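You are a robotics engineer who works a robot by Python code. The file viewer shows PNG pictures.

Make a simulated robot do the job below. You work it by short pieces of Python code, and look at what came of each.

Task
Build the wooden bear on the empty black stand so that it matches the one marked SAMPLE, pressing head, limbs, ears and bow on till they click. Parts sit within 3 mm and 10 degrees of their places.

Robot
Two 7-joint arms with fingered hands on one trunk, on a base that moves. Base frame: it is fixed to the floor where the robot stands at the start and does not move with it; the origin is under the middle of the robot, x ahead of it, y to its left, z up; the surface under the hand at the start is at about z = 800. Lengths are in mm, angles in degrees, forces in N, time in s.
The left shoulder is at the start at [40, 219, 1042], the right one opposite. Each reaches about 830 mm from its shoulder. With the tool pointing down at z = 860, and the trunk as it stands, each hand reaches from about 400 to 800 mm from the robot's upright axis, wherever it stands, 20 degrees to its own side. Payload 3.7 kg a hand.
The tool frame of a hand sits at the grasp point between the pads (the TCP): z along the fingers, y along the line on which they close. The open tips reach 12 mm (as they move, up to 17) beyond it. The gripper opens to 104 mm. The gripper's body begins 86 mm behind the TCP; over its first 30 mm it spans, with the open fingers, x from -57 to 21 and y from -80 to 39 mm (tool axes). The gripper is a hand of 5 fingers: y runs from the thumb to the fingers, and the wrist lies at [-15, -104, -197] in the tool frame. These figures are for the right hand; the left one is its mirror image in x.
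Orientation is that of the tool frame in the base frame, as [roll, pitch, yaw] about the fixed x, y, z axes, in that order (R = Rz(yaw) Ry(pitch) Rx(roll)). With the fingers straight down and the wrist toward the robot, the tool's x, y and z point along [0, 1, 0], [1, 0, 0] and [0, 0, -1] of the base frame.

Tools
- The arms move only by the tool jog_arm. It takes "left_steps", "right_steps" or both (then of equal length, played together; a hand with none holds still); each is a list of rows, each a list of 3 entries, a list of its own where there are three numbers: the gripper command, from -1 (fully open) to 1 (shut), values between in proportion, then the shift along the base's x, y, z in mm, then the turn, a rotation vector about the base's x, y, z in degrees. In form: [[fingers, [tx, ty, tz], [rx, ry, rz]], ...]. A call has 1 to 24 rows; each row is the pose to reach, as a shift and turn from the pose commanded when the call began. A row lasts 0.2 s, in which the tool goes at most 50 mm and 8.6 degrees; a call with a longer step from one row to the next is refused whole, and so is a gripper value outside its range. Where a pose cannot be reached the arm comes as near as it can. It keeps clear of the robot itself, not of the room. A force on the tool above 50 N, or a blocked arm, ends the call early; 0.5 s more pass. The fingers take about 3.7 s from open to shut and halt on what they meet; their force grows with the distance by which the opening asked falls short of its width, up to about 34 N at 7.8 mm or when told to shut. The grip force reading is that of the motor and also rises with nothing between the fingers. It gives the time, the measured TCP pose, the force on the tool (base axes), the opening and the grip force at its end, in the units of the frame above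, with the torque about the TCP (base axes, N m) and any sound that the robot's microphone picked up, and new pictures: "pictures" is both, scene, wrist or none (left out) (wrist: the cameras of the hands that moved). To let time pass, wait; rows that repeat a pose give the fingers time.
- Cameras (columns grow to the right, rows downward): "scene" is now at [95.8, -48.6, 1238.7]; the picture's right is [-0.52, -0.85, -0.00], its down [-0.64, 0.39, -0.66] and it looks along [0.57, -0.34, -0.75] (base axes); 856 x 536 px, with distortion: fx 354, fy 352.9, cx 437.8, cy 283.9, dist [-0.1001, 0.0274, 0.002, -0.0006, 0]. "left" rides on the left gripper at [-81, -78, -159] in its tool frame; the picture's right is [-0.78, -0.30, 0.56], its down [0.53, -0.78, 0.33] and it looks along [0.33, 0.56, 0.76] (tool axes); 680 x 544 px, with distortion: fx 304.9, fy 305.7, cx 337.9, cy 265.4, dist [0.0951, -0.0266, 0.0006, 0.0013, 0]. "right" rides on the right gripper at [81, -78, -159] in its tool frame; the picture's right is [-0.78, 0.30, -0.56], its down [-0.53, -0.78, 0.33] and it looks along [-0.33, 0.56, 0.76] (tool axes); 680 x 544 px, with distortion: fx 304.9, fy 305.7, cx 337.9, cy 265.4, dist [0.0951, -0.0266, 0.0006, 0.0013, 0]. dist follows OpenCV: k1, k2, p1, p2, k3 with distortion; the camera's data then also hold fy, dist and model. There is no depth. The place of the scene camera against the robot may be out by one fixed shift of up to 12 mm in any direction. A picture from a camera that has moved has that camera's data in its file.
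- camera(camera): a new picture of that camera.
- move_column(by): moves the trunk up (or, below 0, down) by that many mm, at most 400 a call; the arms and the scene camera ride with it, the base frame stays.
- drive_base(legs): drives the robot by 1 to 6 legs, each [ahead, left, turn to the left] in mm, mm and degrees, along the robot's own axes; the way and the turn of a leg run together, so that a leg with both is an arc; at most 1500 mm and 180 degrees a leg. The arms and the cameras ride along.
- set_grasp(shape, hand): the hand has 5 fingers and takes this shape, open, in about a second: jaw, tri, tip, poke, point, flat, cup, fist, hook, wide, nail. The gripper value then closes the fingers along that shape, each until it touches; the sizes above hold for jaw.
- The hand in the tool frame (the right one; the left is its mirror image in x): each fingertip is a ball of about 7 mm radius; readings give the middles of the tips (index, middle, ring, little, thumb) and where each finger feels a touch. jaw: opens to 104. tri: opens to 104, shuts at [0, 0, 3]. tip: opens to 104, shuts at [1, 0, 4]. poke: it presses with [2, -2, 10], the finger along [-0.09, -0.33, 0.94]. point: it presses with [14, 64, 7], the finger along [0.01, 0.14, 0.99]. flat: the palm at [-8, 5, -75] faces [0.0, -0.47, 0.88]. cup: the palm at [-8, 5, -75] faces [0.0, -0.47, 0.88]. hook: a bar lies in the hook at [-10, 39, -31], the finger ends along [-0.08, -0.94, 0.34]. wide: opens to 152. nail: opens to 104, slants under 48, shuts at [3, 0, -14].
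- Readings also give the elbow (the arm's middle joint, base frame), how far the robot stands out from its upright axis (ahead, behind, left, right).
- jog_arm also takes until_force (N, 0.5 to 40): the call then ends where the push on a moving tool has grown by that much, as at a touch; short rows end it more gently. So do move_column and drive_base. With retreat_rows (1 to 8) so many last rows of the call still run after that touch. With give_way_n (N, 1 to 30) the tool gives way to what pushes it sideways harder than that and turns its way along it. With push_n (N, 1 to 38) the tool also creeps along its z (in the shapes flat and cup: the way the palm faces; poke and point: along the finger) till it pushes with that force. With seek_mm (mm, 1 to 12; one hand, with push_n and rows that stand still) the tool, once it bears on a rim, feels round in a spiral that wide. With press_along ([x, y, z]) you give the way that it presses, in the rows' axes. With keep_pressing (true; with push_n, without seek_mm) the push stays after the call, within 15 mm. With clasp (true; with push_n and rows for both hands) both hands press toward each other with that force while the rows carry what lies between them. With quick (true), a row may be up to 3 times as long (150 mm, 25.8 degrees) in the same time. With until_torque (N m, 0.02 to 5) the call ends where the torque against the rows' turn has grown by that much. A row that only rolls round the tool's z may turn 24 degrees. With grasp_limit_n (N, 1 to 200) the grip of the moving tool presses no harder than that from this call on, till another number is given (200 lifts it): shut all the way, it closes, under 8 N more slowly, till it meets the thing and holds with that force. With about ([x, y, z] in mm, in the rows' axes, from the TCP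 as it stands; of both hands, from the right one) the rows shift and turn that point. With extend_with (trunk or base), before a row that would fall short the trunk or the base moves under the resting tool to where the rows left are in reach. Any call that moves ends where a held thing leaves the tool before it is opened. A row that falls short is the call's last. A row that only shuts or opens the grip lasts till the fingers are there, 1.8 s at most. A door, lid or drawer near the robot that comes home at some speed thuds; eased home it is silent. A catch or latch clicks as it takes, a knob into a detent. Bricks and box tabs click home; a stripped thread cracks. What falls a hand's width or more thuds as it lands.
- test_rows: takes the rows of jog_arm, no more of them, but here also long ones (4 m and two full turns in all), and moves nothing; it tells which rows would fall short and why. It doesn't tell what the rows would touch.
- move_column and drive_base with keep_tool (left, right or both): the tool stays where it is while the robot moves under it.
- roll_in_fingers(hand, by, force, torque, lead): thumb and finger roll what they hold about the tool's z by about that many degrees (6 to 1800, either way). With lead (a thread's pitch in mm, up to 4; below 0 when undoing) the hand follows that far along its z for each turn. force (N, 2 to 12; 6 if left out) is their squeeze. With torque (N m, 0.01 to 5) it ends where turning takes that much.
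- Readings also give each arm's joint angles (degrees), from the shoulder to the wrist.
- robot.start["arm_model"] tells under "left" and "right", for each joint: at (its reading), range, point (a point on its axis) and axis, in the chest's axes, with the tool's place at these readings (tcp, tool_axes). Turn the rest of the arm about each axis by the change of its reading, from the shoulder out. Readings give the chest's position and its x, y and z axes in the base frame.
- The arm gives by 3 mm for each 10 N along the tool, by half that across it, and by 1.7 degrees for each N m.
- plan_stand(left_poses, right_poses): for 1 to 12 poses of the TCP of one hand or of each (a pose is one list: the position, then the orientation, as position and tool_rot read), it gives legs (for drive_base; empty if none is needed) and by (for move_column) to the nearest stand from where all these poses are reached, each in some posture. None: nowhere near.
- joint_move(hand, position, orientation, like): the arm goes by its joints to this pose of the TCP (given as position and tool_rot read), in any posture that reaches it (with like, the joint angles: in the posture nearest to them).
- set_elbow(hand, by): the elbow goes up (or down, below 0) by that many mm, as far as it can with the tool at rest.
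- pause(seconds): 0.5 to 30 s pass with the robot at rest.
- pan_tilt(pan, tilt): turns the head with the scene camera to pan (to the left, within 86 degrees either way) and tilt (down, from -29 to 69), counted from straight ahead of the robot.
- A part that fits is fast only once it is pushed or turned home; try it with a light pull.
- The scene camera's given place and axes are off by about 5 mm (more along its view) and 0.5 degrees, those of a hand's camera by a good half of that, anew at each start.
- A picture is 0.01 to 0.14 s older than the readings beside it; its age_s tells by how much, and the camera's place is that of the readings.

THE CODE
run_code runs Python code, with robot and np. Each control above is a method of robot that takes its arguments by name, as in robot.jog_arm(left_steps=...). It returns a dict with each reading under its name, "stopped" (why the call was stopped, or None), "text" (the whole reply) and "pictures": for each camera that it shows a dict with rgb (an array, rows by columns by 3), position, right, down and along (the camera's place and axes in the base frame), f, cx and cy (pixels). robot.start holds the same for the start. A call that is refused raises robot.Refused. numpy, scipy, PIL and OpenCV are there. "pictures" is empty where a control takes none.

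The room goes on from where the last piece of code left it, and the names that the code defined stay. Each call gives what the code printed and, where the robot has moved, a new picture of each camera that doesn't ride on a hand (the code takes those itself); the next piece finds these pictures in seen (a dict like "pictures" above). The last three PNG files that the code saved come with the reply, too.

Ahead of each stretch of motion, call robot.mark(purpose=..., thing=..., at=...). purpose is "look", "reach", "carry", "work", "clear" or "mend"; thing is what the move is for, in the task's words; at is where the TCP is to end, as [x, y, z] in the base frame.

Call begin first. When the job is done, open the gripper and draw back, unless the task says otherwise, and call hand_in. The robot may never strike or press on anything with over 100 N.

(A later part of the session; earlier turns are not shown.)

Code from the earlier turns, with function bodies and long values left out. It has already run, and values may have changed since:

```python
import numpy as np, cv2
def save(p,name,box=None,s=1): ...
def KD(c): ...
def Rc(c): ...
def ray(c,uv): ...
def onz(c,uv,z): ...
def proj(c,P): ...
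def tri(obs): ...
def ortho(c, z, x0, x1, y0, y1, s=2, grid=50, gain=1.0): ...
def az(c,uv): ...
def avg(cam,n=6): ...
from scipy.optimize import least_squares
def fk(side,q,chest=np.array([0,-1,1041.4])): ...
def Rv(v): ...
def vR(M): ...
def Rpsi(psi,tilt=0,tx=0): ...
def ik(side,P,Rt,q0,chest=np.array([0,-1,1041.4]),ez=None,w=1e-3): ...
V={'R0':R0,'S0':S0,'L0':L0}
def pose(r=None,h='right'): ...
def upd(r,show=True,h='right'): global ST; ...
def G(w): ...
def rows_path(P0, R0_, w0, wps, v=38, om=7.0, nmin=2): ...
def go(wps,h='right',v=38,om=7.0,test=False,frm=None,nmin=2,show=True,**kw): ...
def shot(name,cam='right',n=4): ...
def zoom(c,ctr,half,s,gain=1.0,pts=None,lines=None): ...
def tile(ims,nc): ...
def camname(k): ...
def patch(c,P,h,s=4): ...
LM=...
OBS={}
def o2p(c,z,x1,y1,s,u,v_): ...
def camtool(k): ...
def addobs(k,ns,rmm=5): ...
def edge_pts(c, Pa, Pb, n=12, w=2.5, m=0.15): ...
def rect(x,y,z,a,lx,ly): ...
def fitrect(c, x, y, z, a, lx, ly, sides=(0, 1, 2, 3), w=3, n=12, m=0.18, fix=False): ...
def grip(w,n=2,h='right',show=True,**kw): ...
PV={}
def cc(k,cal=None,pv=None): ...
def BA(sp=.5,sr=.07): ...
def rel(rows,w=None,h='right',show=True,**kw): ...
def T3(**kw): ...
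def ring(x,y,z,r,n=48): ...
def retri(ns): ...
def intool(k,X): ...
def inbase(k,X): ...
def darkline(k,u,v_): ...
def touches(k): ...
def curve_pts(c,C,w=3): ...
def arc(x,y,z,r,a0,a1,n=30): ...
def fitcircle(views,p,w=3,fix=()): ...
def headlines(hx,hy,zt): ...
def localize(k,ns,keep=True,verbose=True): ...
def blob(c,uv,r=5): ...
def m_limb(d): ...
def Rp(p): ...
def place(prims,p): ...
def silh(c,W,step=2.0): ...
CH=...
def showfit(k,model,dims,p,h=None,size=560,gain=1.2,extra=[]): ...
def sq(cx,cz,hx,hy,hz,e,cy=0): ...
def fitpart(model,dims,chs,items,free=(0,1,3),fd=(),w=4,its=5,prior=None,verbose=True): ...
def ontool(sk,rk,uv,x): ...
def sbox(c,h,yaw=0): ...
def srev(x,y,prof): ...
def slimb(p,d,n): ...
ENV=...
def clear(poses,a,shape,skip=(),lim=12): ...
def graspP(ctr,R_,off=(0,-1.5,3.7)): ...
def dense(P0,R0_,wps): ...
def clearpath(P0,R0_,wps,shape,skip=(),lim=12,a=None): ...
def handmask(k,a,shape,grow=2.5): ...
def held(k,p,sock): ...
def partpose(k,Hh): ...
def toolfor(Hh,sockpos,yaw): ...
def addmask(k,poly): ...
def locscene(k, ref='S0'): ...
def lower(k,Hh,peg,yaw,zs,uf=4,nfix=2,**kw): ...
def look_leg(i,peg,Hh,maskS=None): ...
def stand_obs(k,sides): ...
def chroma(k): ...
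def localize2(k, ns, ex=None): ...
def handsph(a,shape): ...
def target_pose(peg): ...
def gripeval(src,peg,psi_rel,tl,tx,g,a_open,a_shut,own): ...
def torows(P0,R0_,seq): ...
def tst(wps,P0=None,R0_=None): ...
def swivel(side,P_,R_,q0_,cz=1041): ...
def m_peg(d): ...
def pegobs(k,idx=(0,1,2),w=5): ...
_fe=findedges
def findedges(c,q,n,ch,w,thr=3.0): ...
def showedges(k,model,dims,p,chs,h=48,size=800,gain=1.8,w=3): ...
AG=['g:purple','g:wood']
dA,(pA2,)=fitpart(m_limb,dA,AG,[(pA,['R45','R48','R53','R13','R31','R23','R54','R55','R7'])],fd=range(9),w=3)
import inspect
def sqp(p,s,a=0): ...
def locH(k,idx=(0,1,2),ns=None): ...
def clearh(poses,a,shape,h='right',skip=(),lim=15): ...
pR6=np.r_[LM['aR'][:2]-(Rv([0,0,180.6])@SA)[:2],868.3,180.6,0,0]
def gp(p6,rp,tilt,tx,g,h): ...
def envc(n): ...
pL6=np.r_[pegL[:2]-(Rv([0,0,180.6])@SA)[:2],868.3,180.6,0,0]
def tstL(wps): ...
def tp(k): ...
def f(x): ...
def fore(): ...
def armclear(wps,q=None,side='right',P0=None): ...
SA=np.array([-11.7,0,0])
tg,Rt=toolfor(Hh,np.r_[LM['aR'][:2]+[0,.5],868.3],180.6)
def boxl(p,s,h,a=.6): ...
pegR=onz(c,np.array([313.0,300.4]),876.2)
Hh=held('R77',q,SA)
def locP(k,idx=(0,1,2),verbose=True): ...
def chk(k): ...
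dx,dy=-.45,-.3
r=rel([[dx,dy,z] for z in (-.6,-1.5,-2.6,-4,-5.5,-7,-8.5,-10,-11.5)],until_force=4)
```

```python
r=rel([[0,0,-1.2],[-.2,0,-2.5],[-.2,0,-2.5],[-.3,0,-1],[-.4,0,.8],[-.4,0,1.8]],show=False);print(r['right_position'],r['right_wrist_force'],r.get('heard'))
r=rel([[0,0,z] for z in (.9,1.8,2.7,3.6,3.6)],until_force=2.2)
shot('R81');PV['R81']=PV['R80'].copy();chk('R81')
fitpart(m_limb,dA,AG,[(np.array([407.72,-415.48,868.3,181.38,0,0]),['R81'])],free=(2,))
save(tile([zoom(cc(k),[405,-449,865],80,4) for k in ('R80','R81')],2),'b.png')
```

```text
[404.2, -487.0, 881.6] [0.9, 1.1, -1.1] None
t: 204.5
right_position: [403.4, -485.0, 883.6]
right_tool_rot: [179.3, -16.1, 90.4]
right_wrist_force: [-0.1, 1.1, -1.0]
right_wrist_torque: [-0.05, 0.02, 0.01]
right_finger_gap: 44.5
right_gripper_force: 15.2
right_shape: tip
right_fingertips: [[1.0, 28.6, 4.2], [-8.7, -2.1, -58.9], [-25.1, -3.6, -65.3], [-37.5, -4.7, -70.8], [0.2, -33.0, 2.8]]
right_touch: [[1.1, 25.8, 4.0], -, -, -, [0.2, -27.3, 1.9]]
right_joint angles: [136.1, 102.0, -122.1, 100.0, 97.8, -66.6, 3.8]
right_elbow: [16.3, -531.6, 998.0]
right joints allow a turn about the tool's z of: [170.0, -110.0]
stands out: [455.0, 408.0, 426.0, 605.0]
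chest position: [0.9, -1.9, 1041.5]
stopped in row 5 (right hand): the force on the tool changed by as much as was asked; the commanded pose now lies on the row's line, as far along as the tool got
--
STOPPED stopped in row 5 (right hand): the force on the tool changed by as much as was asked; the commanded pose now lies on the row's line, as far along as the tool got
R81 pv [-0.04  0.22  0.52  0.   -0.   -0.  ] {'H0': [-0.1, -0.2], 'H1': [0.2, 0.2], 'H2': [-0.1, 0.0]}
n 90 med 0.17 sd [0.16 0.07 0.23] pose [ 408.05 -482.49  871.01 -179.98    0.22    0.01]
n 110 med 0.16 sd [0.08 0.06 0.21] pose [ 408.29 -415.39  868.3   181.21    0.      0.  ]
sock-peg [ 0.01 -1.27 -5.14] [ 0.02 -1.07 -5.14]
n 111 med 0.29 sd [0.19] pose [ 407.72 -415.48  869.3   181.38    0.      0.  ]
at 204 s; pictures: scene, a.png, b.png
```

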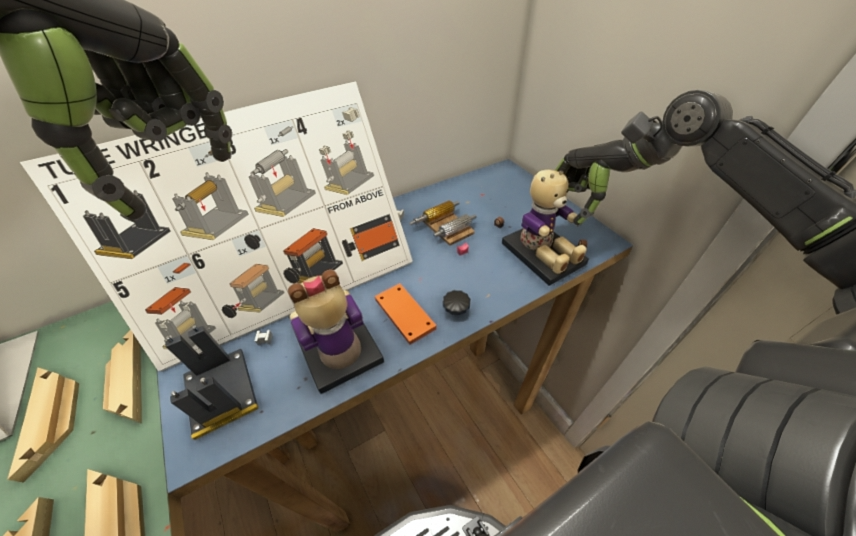

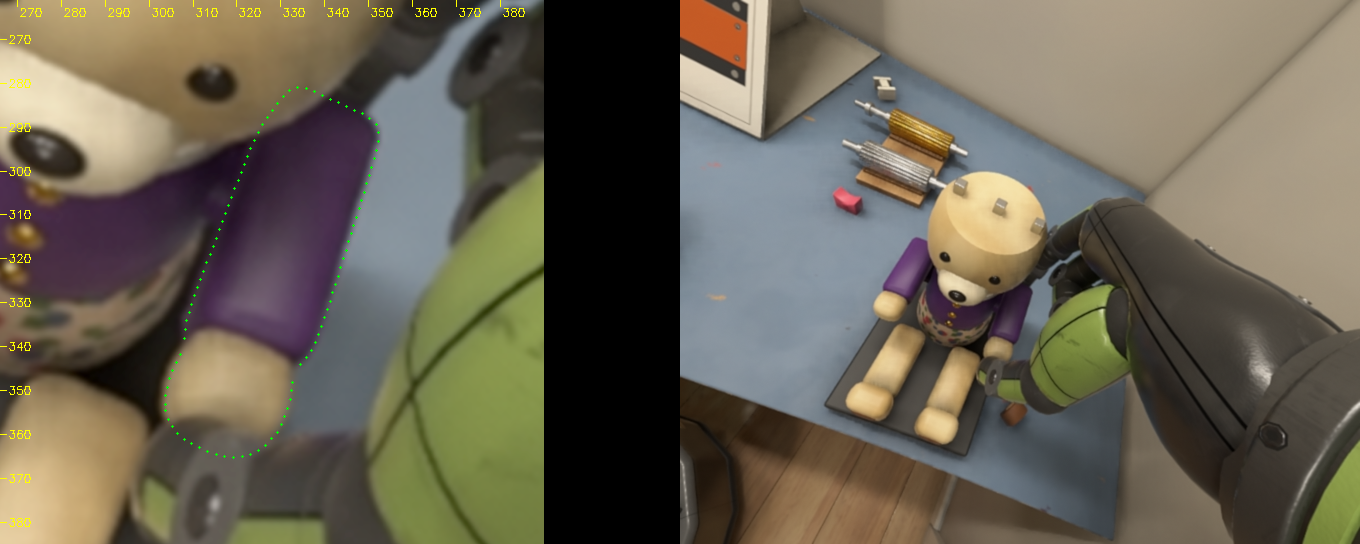

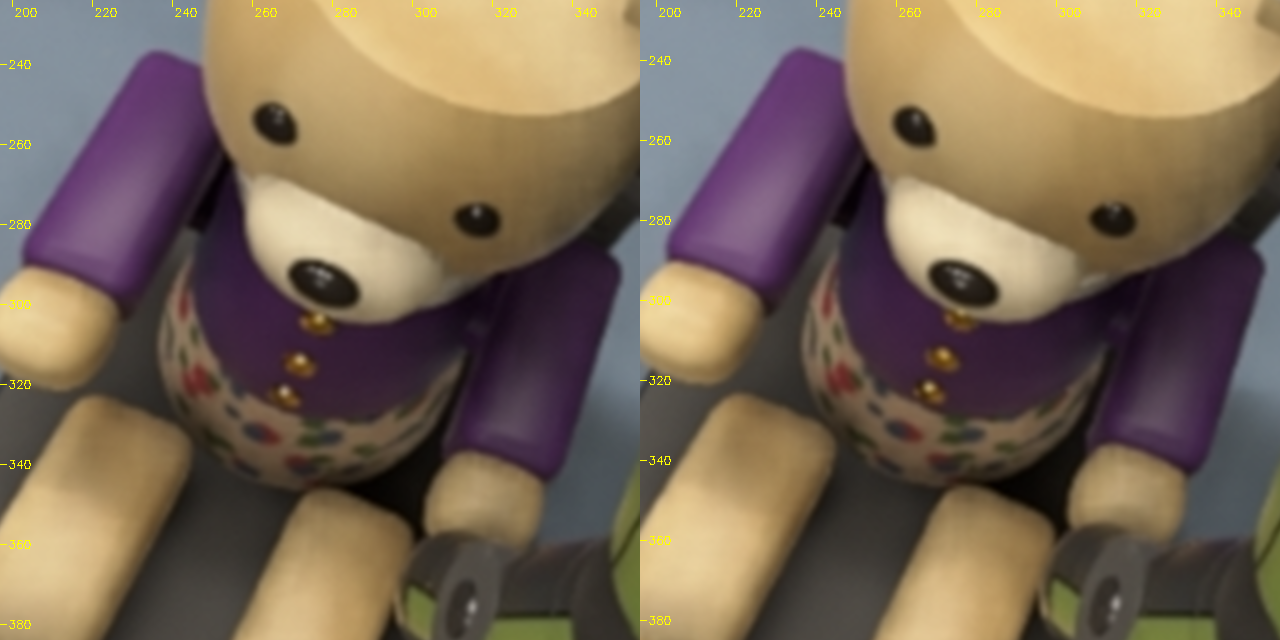

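```python
print(CH.keys())
e1=[510,-429,808];e2=[372,-522,808];bw=[480,-322,806]
def near(p,n=6):
    o=[]
    for k in V:
        if k[0]!='R' : continue
        try: c=cc(k)
        except: continue
        if (np.array(p)-c['position'])@c['along']<40: continue
        uv=proj(c,np.array(p,float))
        if 20<uv[0]<660 and 20<uv[1]<524: o.append((round(np.linalg.norm(c['position']-p)),k,uv.round().tolist()))
    return sorted(o)
for p in (e1,e2,bw): print(near(p))
```

```text
dict_keys(['purple', 'wood', 'red', 'brown', 'woodn', 'woodc', 'metal', 'purplen'])
[(156, 'R21', [43.0, 125.0]), (157, 'R20', [39.0, 124.0]), (171, 'R16', [57.0, 145.0]), (171, 'R17', [54.0, 148.0]), (185, 'R19', [54.0, 161.0]), (191, 'R56', [25.0, 362.0]), (192, 'R22', [40.0, 175.0]), (193, 'R18', [53.0, 173.0]), (193, 'R55', [22.0, 364.0]), (199, 'R15', [58.0, 187.0]), (204, 'R3', [264.0, 250.0]), (204, 'R4', [264.0, 250.0]), (227, 'R54', [48.0, 375.0]), (230, 'R43', [65.0, 315.0]), (236, 'R2', [245.0, 269.0]), (238, 'R37', [64.0, 316.0]), (238, 'R44', [69.0, 318.0]), (238, 'R51', [114.0, 248.0]), (239, 'R42', [70.0, 325.0]), (239, 'R52', [117.0, 245.0]), (240, 'R50', [115.0, 249.0]), (241, 'R40', [73.0, 327.0]), (241, 'R53', [120.0, 251.0]), (242, 'R38', [72.0, 322.0]), (242, 'R41', [72.0, 326.0]), (245, 'R49', [118.0, 252.0]), (247, 'R39', [77.0, 340.0]), (247, 'R61', [209.0, 513.0]), (247, 'R62', [209.0, 515.0]), (247, 'R65', [208.0, 516.0]), (249, 'R48', [114.0, 255.0]), (250, 'R63', [208.0, 514.0]), (250, 'R64', [207.0, 514.0]), (257, 'R60', [206.0, 514.0]), (258, 'R58', [168.0, 504.0]), (258, 'R59', [209.0, 511.0]), (263, 'R8', [335.0, 228.0]), (264, 'R7', [334.0, 230.0]), (270, 'R13', [303.0, 226.0]), (271, 'R14', [304.0, 225.0]), (288, 'R24', [283.0, 236.0]), (288, 'R25', [284.0, 236.0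]), (303, 'R23', [260.0, 238.0]), (305, 'R31', [212.0, 263.0]), (306, 'R6', [304.0, 253.0]), (308, 'R32', [210.0, 262.0]), (308, 'R33', [211.0, 262.0]), (308, 'R80', [293.0, 227.0]), (310, 'R30', [210.0, 263.0]), (310, 'R81', [292.0, 228.0]), (316, 'R79', [291.0, 233.0]), (317, 'R78', [291.0, 234.0]), (318, 'R77', [277.0, 226.0]), (323, 'R29', [204.0, 268.0]), (329, 'R12', [261.0, 248.0]), (336, 'R1', [240.0, 294.0]), (343, 'R5', [287.0, 269.0]), (387, 'R66', [344.0, 406.0]), (387, 'R73', [344.0, 406.0]), (388, 'R71', [345.0, 407.0]), (388, 'R72', [345.0, 406.0]), (570, 'R0', [290.0, 272.0]), (571, 'R0t', [290.0, 272.0])]
[(193, 'R35', [340.0, 401.0]), (193, 'R36', [340.0, 402.0]), (228, 'R34', [321.0, 407.0]), (239, 'R43', [343.0, 272.0]), (240, 'R8', [355.0, 457.0]), (241, 'R7', [355.0, 458.0]), (242, 'R39', [339.0, 280.0]), (243, 'R42', [339.0, 274.0]), (245, 'R40', [339.0, 277.0]), (245, 'R41', [338.0, 276.0]), (245, 'R44', [338.0, 276.0]), (247, 'R38', [337.0, 274.0]), (249, 'R37', [335.0, 279.0]), (259, 'R80', [336.0, 408.0]), (261, 'R81', [334.0, 408.0]), (265, 'R51', [353.0, 235.0]), (265, 'R52', [355.0, 232.0]), (266, 'R50', [353.0, 235.0]), (267, 'R53', [355.0, 236.0]), (268, 'R13', [330.0, 435.0]), (268, 'R14', [331.0, 434.0]), (269, 'R79', [333.0, 411.0]), (270, 'R49', [350.0, 237.0]), (271, 'R78', [332.0, 411.0]), (272, 'R48', [346.0, 239.0]), (272, 'R77', [312.0, 403.0]), (273, 'R62', [194.0, 259.0]), (274, 'R56', [125.0, 99.0]), (274, 'R61', [194.0, 258.0]), (274, 'R65', [193.0, 259.0]), (275, 'R55', [123.0, 101.0]), (276, 'R63', [193.0, 260.0]), (277, 'R64', [193.0, 261.0]), (282, 'R60', [192.0, 265.0]), (283, 'R59', [196.0, 265.0]), (287, 'R6', [312.0, 448.0]), (288, 'R24', [343.0, 421.0]), (288, 'R25', [344.0, 421.0]), (290, 'R58', [165.0, 255.0]), (300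, 'R54', [129.0, 141.0]), (310, 'R23', [308.0, 415.0]), (326, 'R12', [278.0, 422.0]), (327, 'R5', [291.0, 443.0]), (336, 'R31', [340.0, 373.0]), (339, 'R1', [258.0, 482.0]), (339, 'R32', [337.0, 371.0]), (339, 'R33', [338.0, 372.0]), (341, 'R30', [336.0, 372.0]), (352, 'R29', [328.0, 372.0]), (549, 'R0', [304.0, 367.0]), (549, 'R0t', [305.0, 366.0])]
[(182, 'R56', [277.0, 433.0]), (183, 'R55', [274.0, 434.0]), (201, 'R76', [388.0, 450.0]), (202, 'R75', [387.0, 448.0]), (211, 'R46', [413.0, 444.0]), (211, 'R47', [414.0, 444.0]), (217, 'R54', [258.0, 433.0]), (222, 'R74', [371.0, 452.0]), (230, 'R3', [96.0, 114.0]), (230, 'R4', [96.0, 114.0]), (241, 'R13', [162.0, 154.0]), (241, 'R14', [163.0, 154.0]), (241, 'R45', [387.0, 452.0]), (248, 'R8', [203.0, 154.0]), (249, 'R7', [203.0, 156.0]), (259, 'R2', [99.0, 156.0]), (267, 'R24', [135.0, 207.0]), (267, 'R25', [136.0, 207.0]), (276, 'R23', [111.0, 204.0]), (280, 'R61', [377.0, 510.0]), (280, 'R62', [378.0, 511.0]), (280, 'R65', [378.0, 512.0]), (281, 'R58', [340.0, 502.0]), (282, 'R64', [375.0, 510.0]), (283, 'R63', [376.0, 510.0]), (286, 'R31', [51.0, 332.0]), (288, 'R60', [370.0, 510.0]), (289, 'R33', [52.0, 331.0]), (290, 'R32', [51.0, 331.0]), (291, 'R59', [371.0, 509.0]), (292, 'R30', [53.0, 332.0]), (294, 'R6', [187.0, 196.0]), (305, 'R12', [136.0, 197.0]), (306, 'R29', [52.0, 335.0]), (319, 'R80', [166.0, 198.0]), (322, 'R81', [167.0, 200.0]), (327, 'R79', [169.0, 207.0]), (328, 'R78', [169.0, 208.0]), (330, 'R77', [150.0, 194.0]), (331, 'R1', [108.0, 262.0]), (332, 'R5', [181.0, 221.0]), (398, 'R73', [322.0, 312.0]), (399, 'R66', [322.0, 311.0]), (399, 'R71', [323.0, 312.0]), (399, 'R72', [323.0, 312.0]), (544, 'R0', [228.0, 253.0]), (544, 'R0t', [229.0, 253.0])]
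at 204 s; pictures: none, as the robot has not moved
```

```python
def zz(k,p,mm=17,size=270,**kw):
    c=cc(k);d=(np.array(p)-c['position'])@c['along'];h=int(mm*305/d*1.15);return cv2.resize(zoom(c,p,h,size/2/h,1.3,**kw),(size,size))
v1=['R21','R15','R3','R54','R51','R58','R8'];v2=['R34','R8','R80','R62','R56','R13','R66'];v3=['R56','R75','R3','R13','R8','R58','R80']
save(tile([zz(k,e1) for k in v1]+[zz(k,e2) for k in v2]+[zz(k,bw) for k in v3],7),'a.png')
save(tile([zoom(cc('L68'),[300,80],100,4),zoom(cc('L67'),[390,150],100,4)],2),'b.png')
```

```text
at 204 s; pictures: a.png, b.png
```

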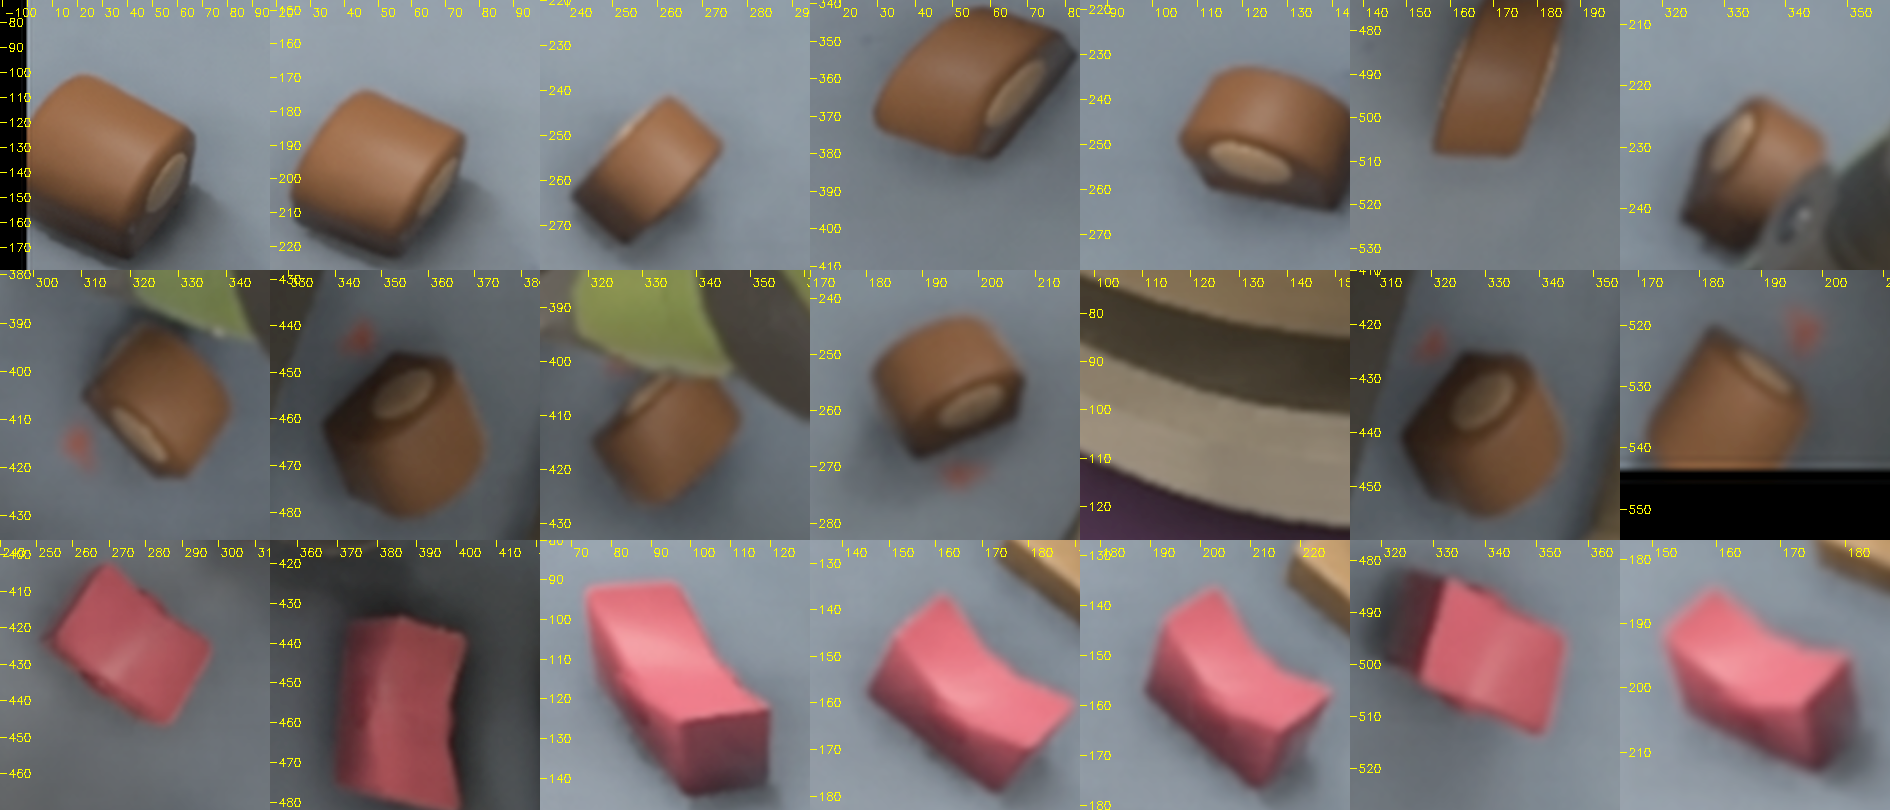

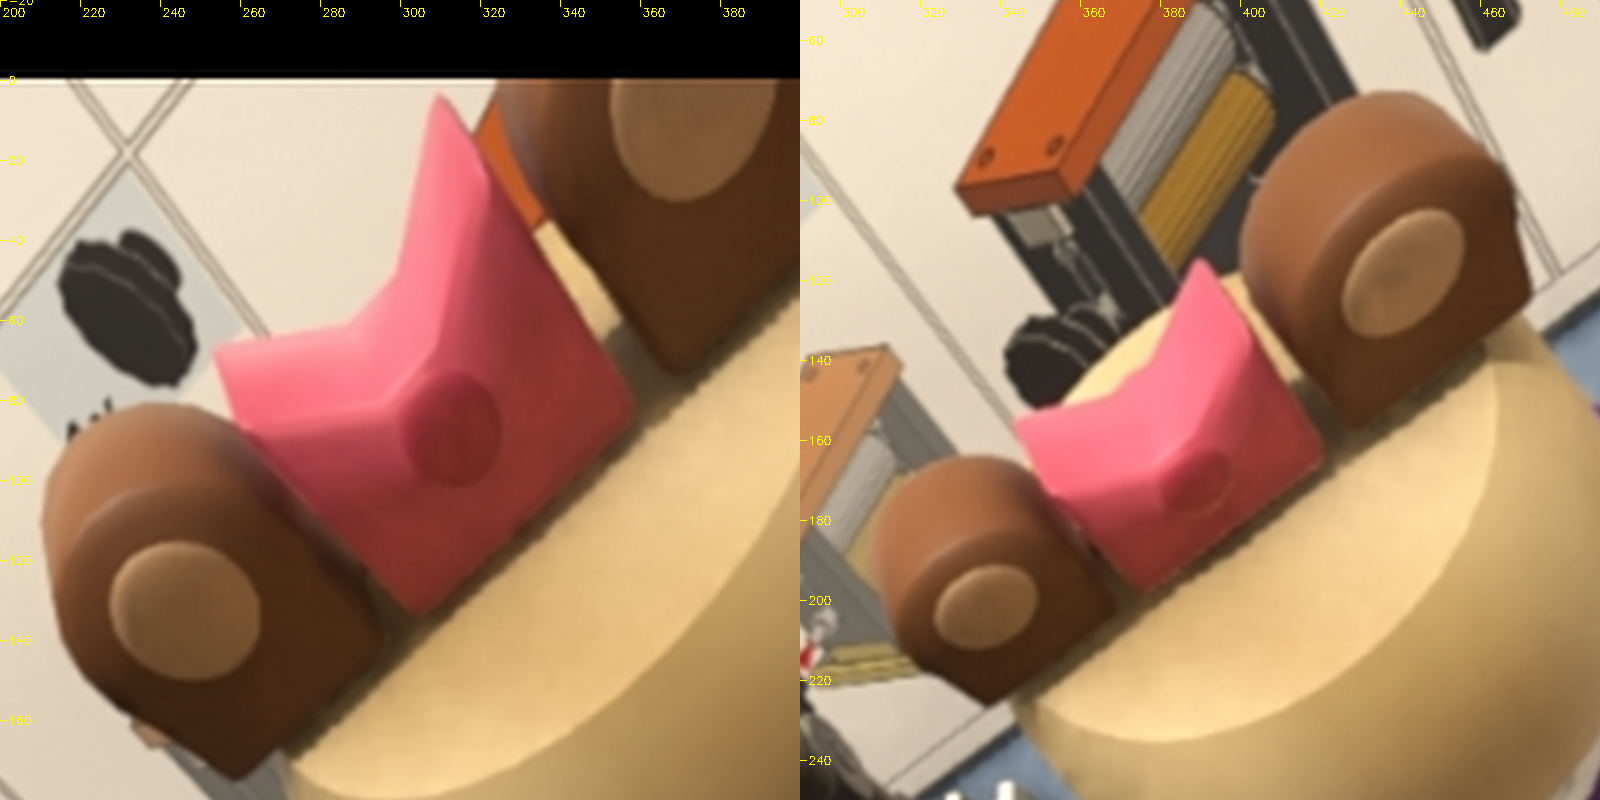

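```python
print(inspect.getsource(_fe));
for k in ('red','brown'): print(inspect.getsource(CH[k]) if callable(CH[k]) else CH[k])
def m_ear(d):
    t,r,zc,b=d;a=np.radians(np.linspace(-20,200,23));pr=np.r_[np.c_[r*np.cos(a),zc+r*np.sin(a)],[[-b,0],[b,0]]]
    return [np.r_[np.c_[np.full(len(pr),t),pr],np.c_[np.full(len(pr),-t),pr]]]
def m_bow(d):
    t,L,h1,h2=d;o=[]
    for s in (1,-1):
        pr=np.array([[s*L,0],[s*L,h1],[s*1.8,h2],[-s*1.8,h2-3.6*(h1-h2)/(L-1.8)],[-s*1.8,0]]);o.append(np.r_[np.c_[np.full(len(pr),t),pr],np.c_[np.full(len(pr),-t),pr]])
    return o
dE=np.array([5.5,9.5,10.5,8]);dB=np.array([5.5,9,13,9.])
pe1=np.array([507,-426,800.6,97,0,0]);pe2=np.array([369,-522,800.6,45,0,0]);pbw=np.array([478,-324,800.6,0,0,0])
v1=['R21','R15','R3','R54','R51','R58'];v2=['R34','R8','R62','R13','R59'];v3=['R56','R75','R3','R13','R8','R58','R80']
for w in (8,5):
    _,(pe1,)=fitpart(m_ear,dE,['brown'],[(pe1,v1)],w=w);_,(pe2,)=fitpart(m_ear,dE,['brown'],[(pe2,v2)],w=w);_,(pbw,)=fitpart(m_bow,dB,['red','red'],[(pbw,v3)],w=w)
dE,(pe1,pe2)=fitpart(m_ear,dE,['brown'],[(pe1,v1),(pe2,v2)],fd=(0,1,2,3));dB,(pbw,)=fitpart(m_bow,dB,['red','red'],[(pbw,v3)],fd=(0,1,2,3))
sf=lambda k,m,d,p:cv2.resize(showfit(k,m,d,p,size=270),(270,270))
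save(tile([sf(k,m_ear,dE,pe1) for k in v1+['R8']]+[sf(k,m_ear,dE,pe2) for k in v2+['R80','R77']]+[sf(k,m_bow,dB,pbw) for k in v3],7),'a.png')
```

```text
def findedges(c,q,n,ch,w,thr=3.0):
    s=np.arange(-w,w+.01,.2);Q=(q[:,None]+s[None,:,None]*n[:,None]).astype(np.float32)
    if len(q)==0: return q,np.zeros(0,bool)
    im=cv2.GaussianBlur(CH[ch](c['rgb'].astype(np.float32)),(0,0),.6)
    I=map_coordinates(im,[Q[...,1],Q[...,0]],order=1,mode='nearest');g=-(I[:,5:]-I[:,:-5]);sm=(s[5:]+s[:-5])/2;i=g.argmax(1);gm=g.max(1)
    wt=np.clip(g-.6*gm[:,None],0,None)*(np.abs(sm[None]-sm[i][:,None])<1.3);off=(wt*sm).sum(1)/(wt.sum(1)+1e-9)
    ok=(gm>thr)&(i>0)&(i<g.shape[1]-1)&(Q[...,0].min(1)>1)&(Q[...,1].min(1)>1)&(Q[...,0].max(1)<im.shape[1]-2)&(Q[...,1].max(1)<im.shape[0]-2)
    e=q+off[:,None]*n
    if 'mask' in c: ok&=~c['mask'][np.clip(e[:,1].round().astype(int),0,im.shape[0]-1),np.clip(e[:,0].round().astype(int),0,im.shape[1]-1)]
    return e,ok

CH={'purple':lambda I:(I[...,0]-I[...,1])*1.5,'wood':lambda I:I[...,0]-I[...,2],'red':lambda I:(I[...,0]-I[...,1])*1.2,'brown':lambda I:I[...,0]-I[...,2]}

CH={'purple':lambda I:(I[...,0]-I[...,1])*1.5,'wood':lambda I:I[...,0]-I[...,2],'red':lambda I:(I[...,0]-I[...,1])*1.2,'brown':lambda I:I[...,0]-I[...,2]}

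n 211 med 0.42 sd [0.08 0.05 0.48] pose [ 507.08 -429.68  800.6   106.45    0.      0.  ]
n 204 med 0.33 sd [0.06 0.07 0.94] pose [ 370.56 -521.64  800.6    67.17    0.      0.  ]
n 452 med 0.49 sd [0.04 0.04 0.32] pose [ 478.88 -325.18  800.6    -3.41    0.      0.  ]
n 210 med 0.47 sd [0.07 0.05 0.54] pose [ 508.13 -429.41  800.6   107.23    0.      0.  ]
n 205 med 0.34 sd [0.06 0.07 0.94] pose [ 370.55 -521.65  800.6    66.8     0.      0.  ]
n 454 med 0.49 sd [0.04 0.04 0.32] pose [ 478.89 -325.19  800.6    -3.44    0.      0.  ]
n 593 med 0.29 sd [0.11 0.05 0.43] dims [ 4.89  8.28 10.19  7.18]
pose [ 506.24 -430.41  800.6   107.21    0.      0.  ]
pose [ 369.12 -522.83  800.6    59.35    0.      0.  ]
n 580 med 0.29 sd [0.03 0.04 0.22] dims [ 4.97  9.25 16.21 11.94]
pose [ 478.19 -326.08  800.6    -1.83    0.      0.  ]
at 204 s; pictures: a.png
```

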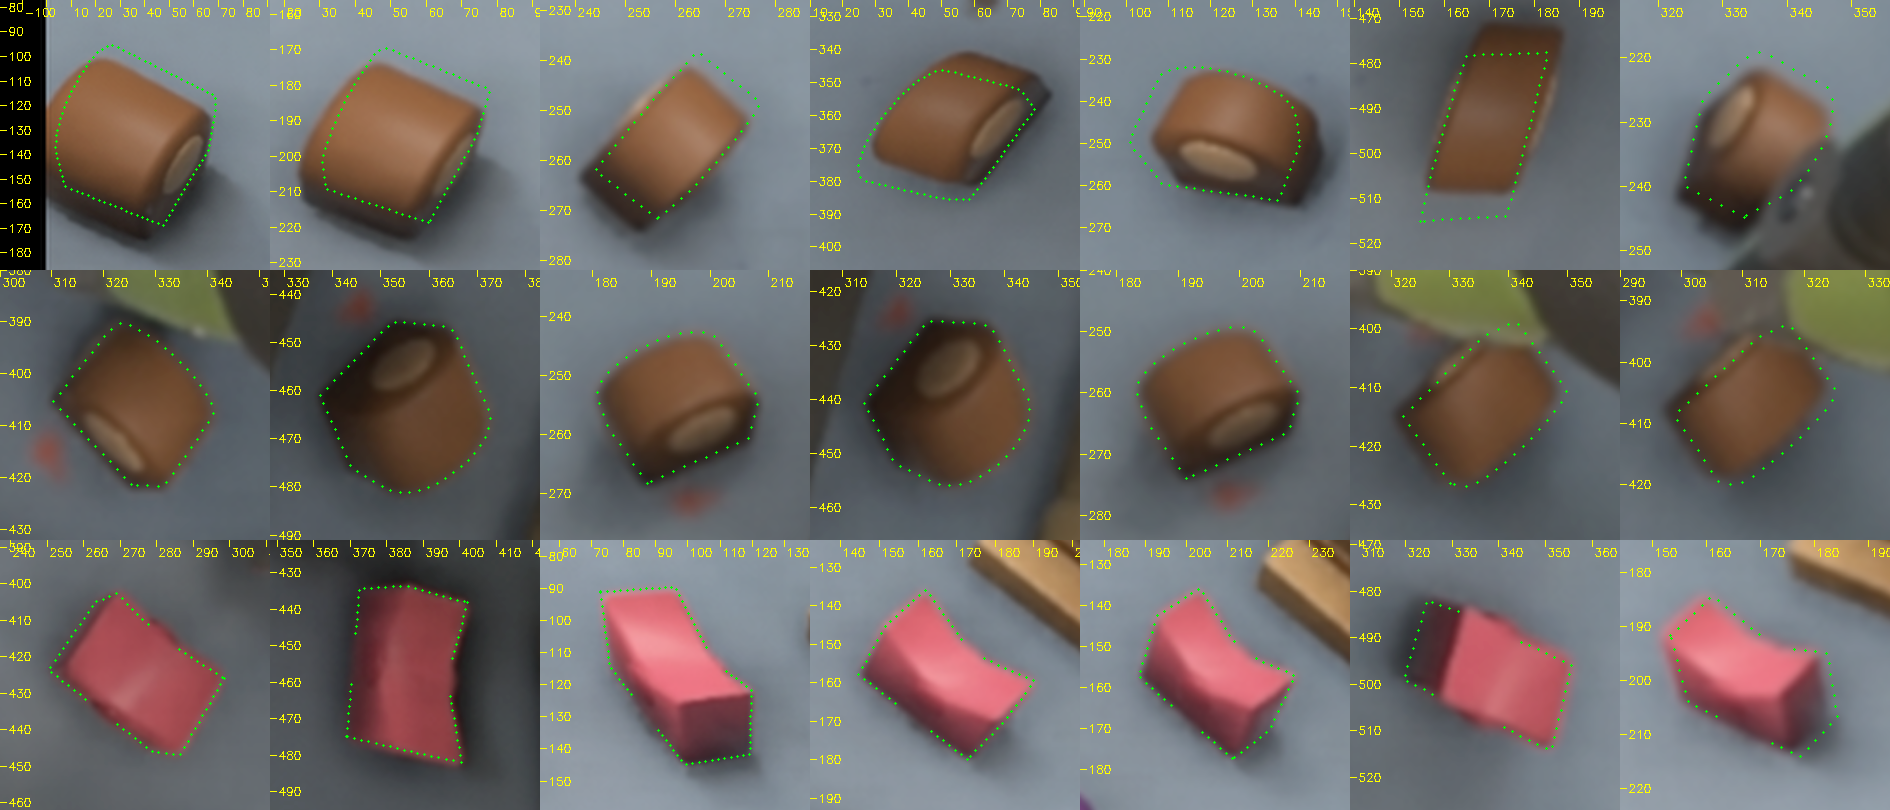

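```python
pe1=np.array([503,-431.5,800.6,107,0,0])
_,(pe1,)=fitpart(m_ear,dE,['brown'],[(pe1,v1)],w=5)
dE,(pe1,pe2)=fitpart(m_ear,dE,['brown'],[(pe1,v1),(pe2,v2)],fd=(0,1,2,3));dB,(pbw,)=fitpart(m_bow,dB,['red','red'],[(pbw,v3[:-1])],fd=(0,1,2,3))
save(tile([sf(k,m_ear,dE,pe1) for k in v1+['R8']]+[sf(k,m_ear,dE,pe2) for k in v2+['R80','R77']]+[sf(k,m_bow,dB,pbw) for k in v3],7),'a.png')
ENV.update(slimb(pR6,dA,'armR'))
ENV['ear1']=sbox(pe1[:3]+[0,0,9],[5,8.3,9],pe1[3]);ENV['ear2']=sbox(pe2[:3]+[0,0,9],[5,8.3,9],pe2[3]);ENV['bow']=sbox(pbw[:3]+[0,0,8],[5,9.3,8],pbw[3])
for nm,p_ in (('ear2',pe2),('ear1',pe1),('bow',pbw)):
    for rp in (0,180):
        for tilt in (-10,0,10,20):
            print(nm,round((p_[3]+rp+180)%360-180),tilt,clearh([gp(p_,rp,tilt,0,[0,0,11],'right')],20,'tip',skip=(nm,'table'),lim=20))
```

```text
n 462 med 0.38 sd [0.03 0.03 0.31] pose [ 503.64 -430.81  800.6   101.53    0.      0.  ]
n 839 med 0.28 sd [0.03 0.02 0.28] dims [ 4.96  8.5  10.15  7.38]
pose [ 503.51 -430.85  800.6   102.07    0.      0.  ]
pose [ 369.11 -522.8   800.6    57.91    0.      0.  ]
n 521 med 0.27 sd [0.03 0.04 0.22] dims [ 4.96  9.24 16.14 12.  ]
pose [ 478.21 -326.08  800.6    -1.9     0.      0.  ]
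ear2 58 -10 {'wallR': ('wrist', -21.9), 'stand': ('index', -6.8), 'ledge': ('ring', 15.7), 'legR': ('index', -2.4), 'legR_end': ('index', 16.7), 'armR': ('middle', -5.4), 'armR_end': ('middle', -6.5)}
ear2 58 0 {'wallR': ('wrist', -40.5), 'stand': ('index', -6.2), 'bear': ('index', 19.5), 'ledge': ('middle', 13.6), 'legR': ('index', 0.6), 'armR': ('index', -3.3), 'armR_end': ('index', -13.7)}
ear2 58 10 {'wallR': ('wrist', -58.9), 'stand': ('index', -5.9), 'bear': ('index', 18.5), 'ledge': ('middle', 10.4), 'legR': ('index', 3.4), 'armR': ('index', -7.7), 'armR_end': ('index', -7.4)}
ear2 58 20 {'wallR': ('wrist', -76.5), 'stand': ('index', -5.6), 'bear': ('index', 18.3), 'ledge': ('index', 7.3), 'legR': ('index', 5.4), 'armR': ('index', -2.6), 'armR_end': ('index', -0.3)}
ear2 -122 -10 {'stand': ('thumb', -2.7), 'bear': ('wrist', -21.2), 'muzzle': ('wrist', 3.0), 'ledge': ('thumb', 8.0), 'hpegs': ('wrist', -23.2), 'legR': ('thumb', 7.6), 'armR': ('thumb', -4.6), 'armR_end': ('thumb', -4.0)}
ear2 -122 0 {'stand': ('thumb', -3.3), 'bear': ('wrist', -18.4), 'muzzle': ('wrist', -3.7), 'ledge': ('thumb', 14.2), 'hpegs': ('wrist', -7.4), 'legR': ('thumb', 5.0), 'legR_end': ('little', 12.0), 'armR': ('thumb', -9.9), 'armR_end': ('thumb', -11.1)}
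ear2 -122 10 {'stand': ('thumb', -4.0), 'bear': ('wrist', -4.6), 'muzzle': ('wrist', -5.0), 'hpegs': ('wrist', 9.1), 'legR': ('thumb', 2.2), 'legR_end': ('little', 4.1), 'armR': ('thumb', -3.5), 'armR_end': ('thumb', -15.2)}
ear2 -122 20 {'stand': ('thumb', -4.8), 'bear': ('wrist', 13.0), 'muzzle': ('thumb', 1.9), 'legR': ('thumb', -0.8), 'legR_end': ('little', 3.0), 'armR': ('thumb', 5.1), 'armR_end': ('thumb', -6.2)}
ear1 102 -10 {'bear': ('palm', 14.1), 'rolls': ('index', 13.4)}
ear1 102 0 {'rolls': ('index', 11.6)}
ear1 102 10 {'rolls': ('index', 8.3)}
ear1 102 20 {'rolls': ('ring', 4.7)}
ear1 -78 -10 {'bear': ('palm', 15.1), 'rolls': ('thumb', 6.1)}
ear1 -78 0 {'bear': ('palm', -1.8), 'rolls': ('thumb', 9.0)}
ear1 -78 10 {'bear': ('palm', -17.4), 'ledge': ('little', 12.5), 'hpegs': ('palm', 11.2), 'rolls': ('thumb', 12.1), 'armL': ('palm', 15.9), 'armR': ('little', 10.5)}
ear1 -78 20 {'stand': ('ring', 13.9), 'bear': ('palm', -19.9), 'muzzle': ('palm', 14.4), 'ledge': ('little', -0.9), 'hpegs': ('wrist', 9.8), 'rolls': ('thumb', 15.1), 'armL': ('palm', 3.1), 'armR': ('little', -4.5)}
bow -2 -10 {'rolls': ('index', -10.4)}
bow -2 0 {'rolls': ('index', -9.4)}
bow -2 10 {'bear': ('palm', 17.0), 'rolls': ('index', -9.1)}
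bow -2 20 {'bear': ('wrist', -3.3), 'muzzle': ('wrist', 13.9), 'hpegs': ('wrist', -2.2), 'rolls': ('index', -9.1), 'armL': ('palm', 17.4)}
bow 178 -10 {'rolls': ('thumb', -7.8)}
bow 178 0 {'rolls': ('thumb', -7.9)}
bow 178 10 {'rolls': ('thumb', -8.0), 'card': ('wrist', -12.7)}
bow 178 20 {'rolls': ('thumb', -8.2), 'card': ('wrist', -30.3)}
at 204 s; pictures: a.png
```

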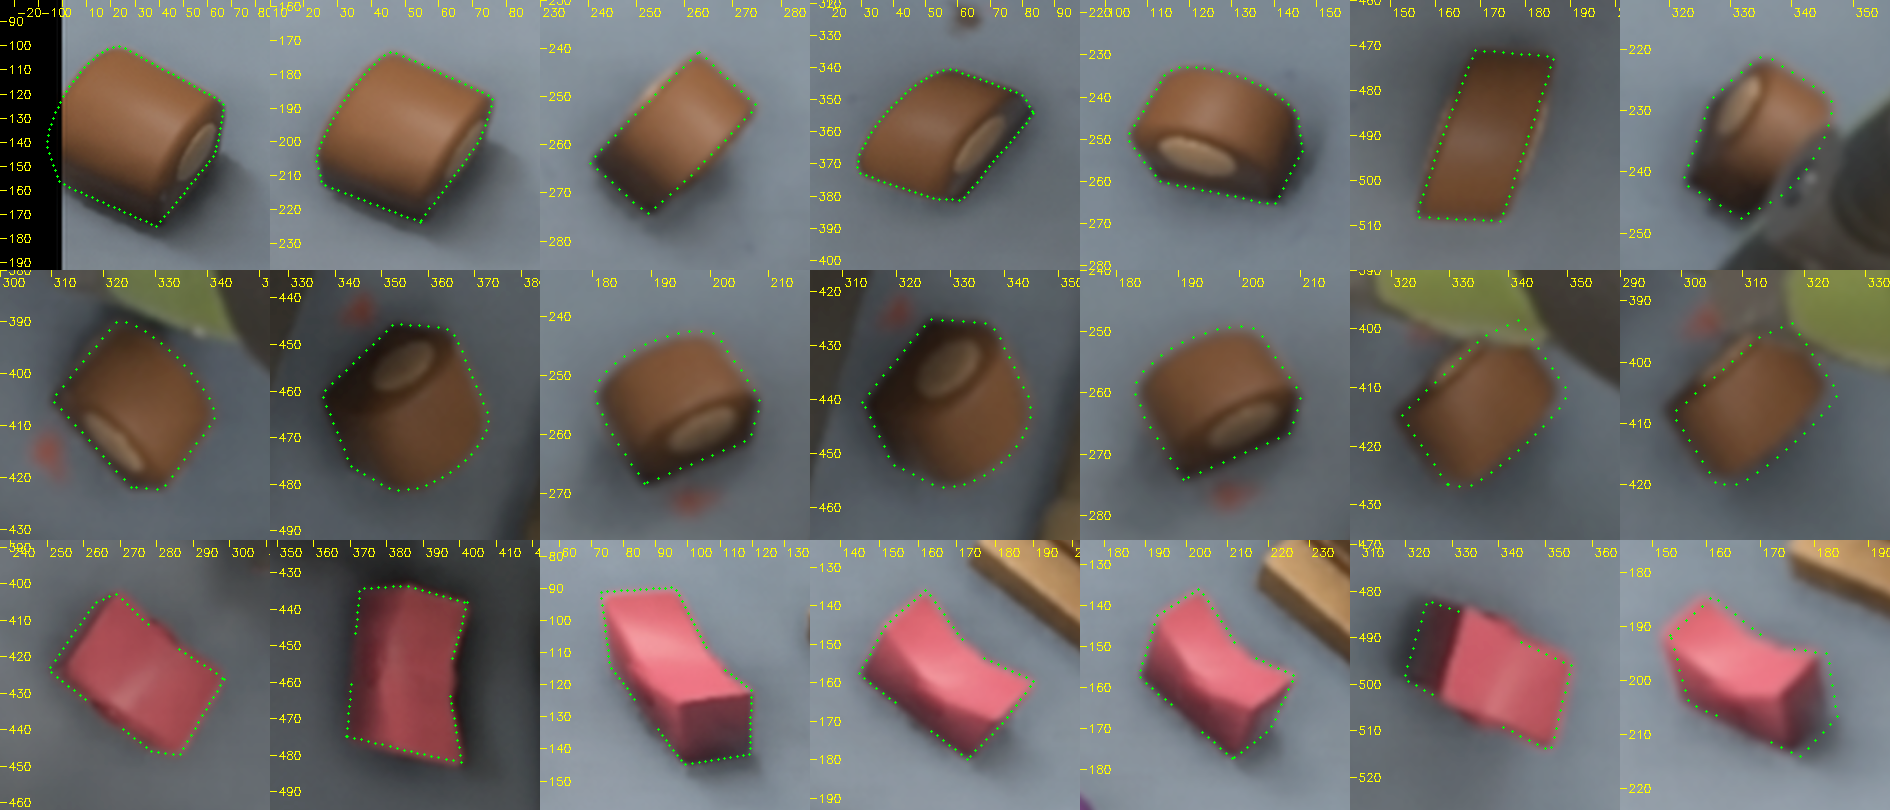

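```python
def m_cyl(d):
    r,L=d;a=np.linspace(0,2*np.pi,40,endpoint=False);return [np.r_[np.c_[r*np.cos(a),np.full(40,L),r*np.sin(a)],np.c_[r*np.cos(a),np.full(40,-L),r*np.sin(a)]]]
vs=['R3','R13','R8','R75','R55','R54']
save(tile([cv2.resize(zoom(cc(k),[515,-335,810],100,3,1.2),(600,600)) for k in vs],3),'a.png')
```

```text
at 204 s; pictures: a.png
```

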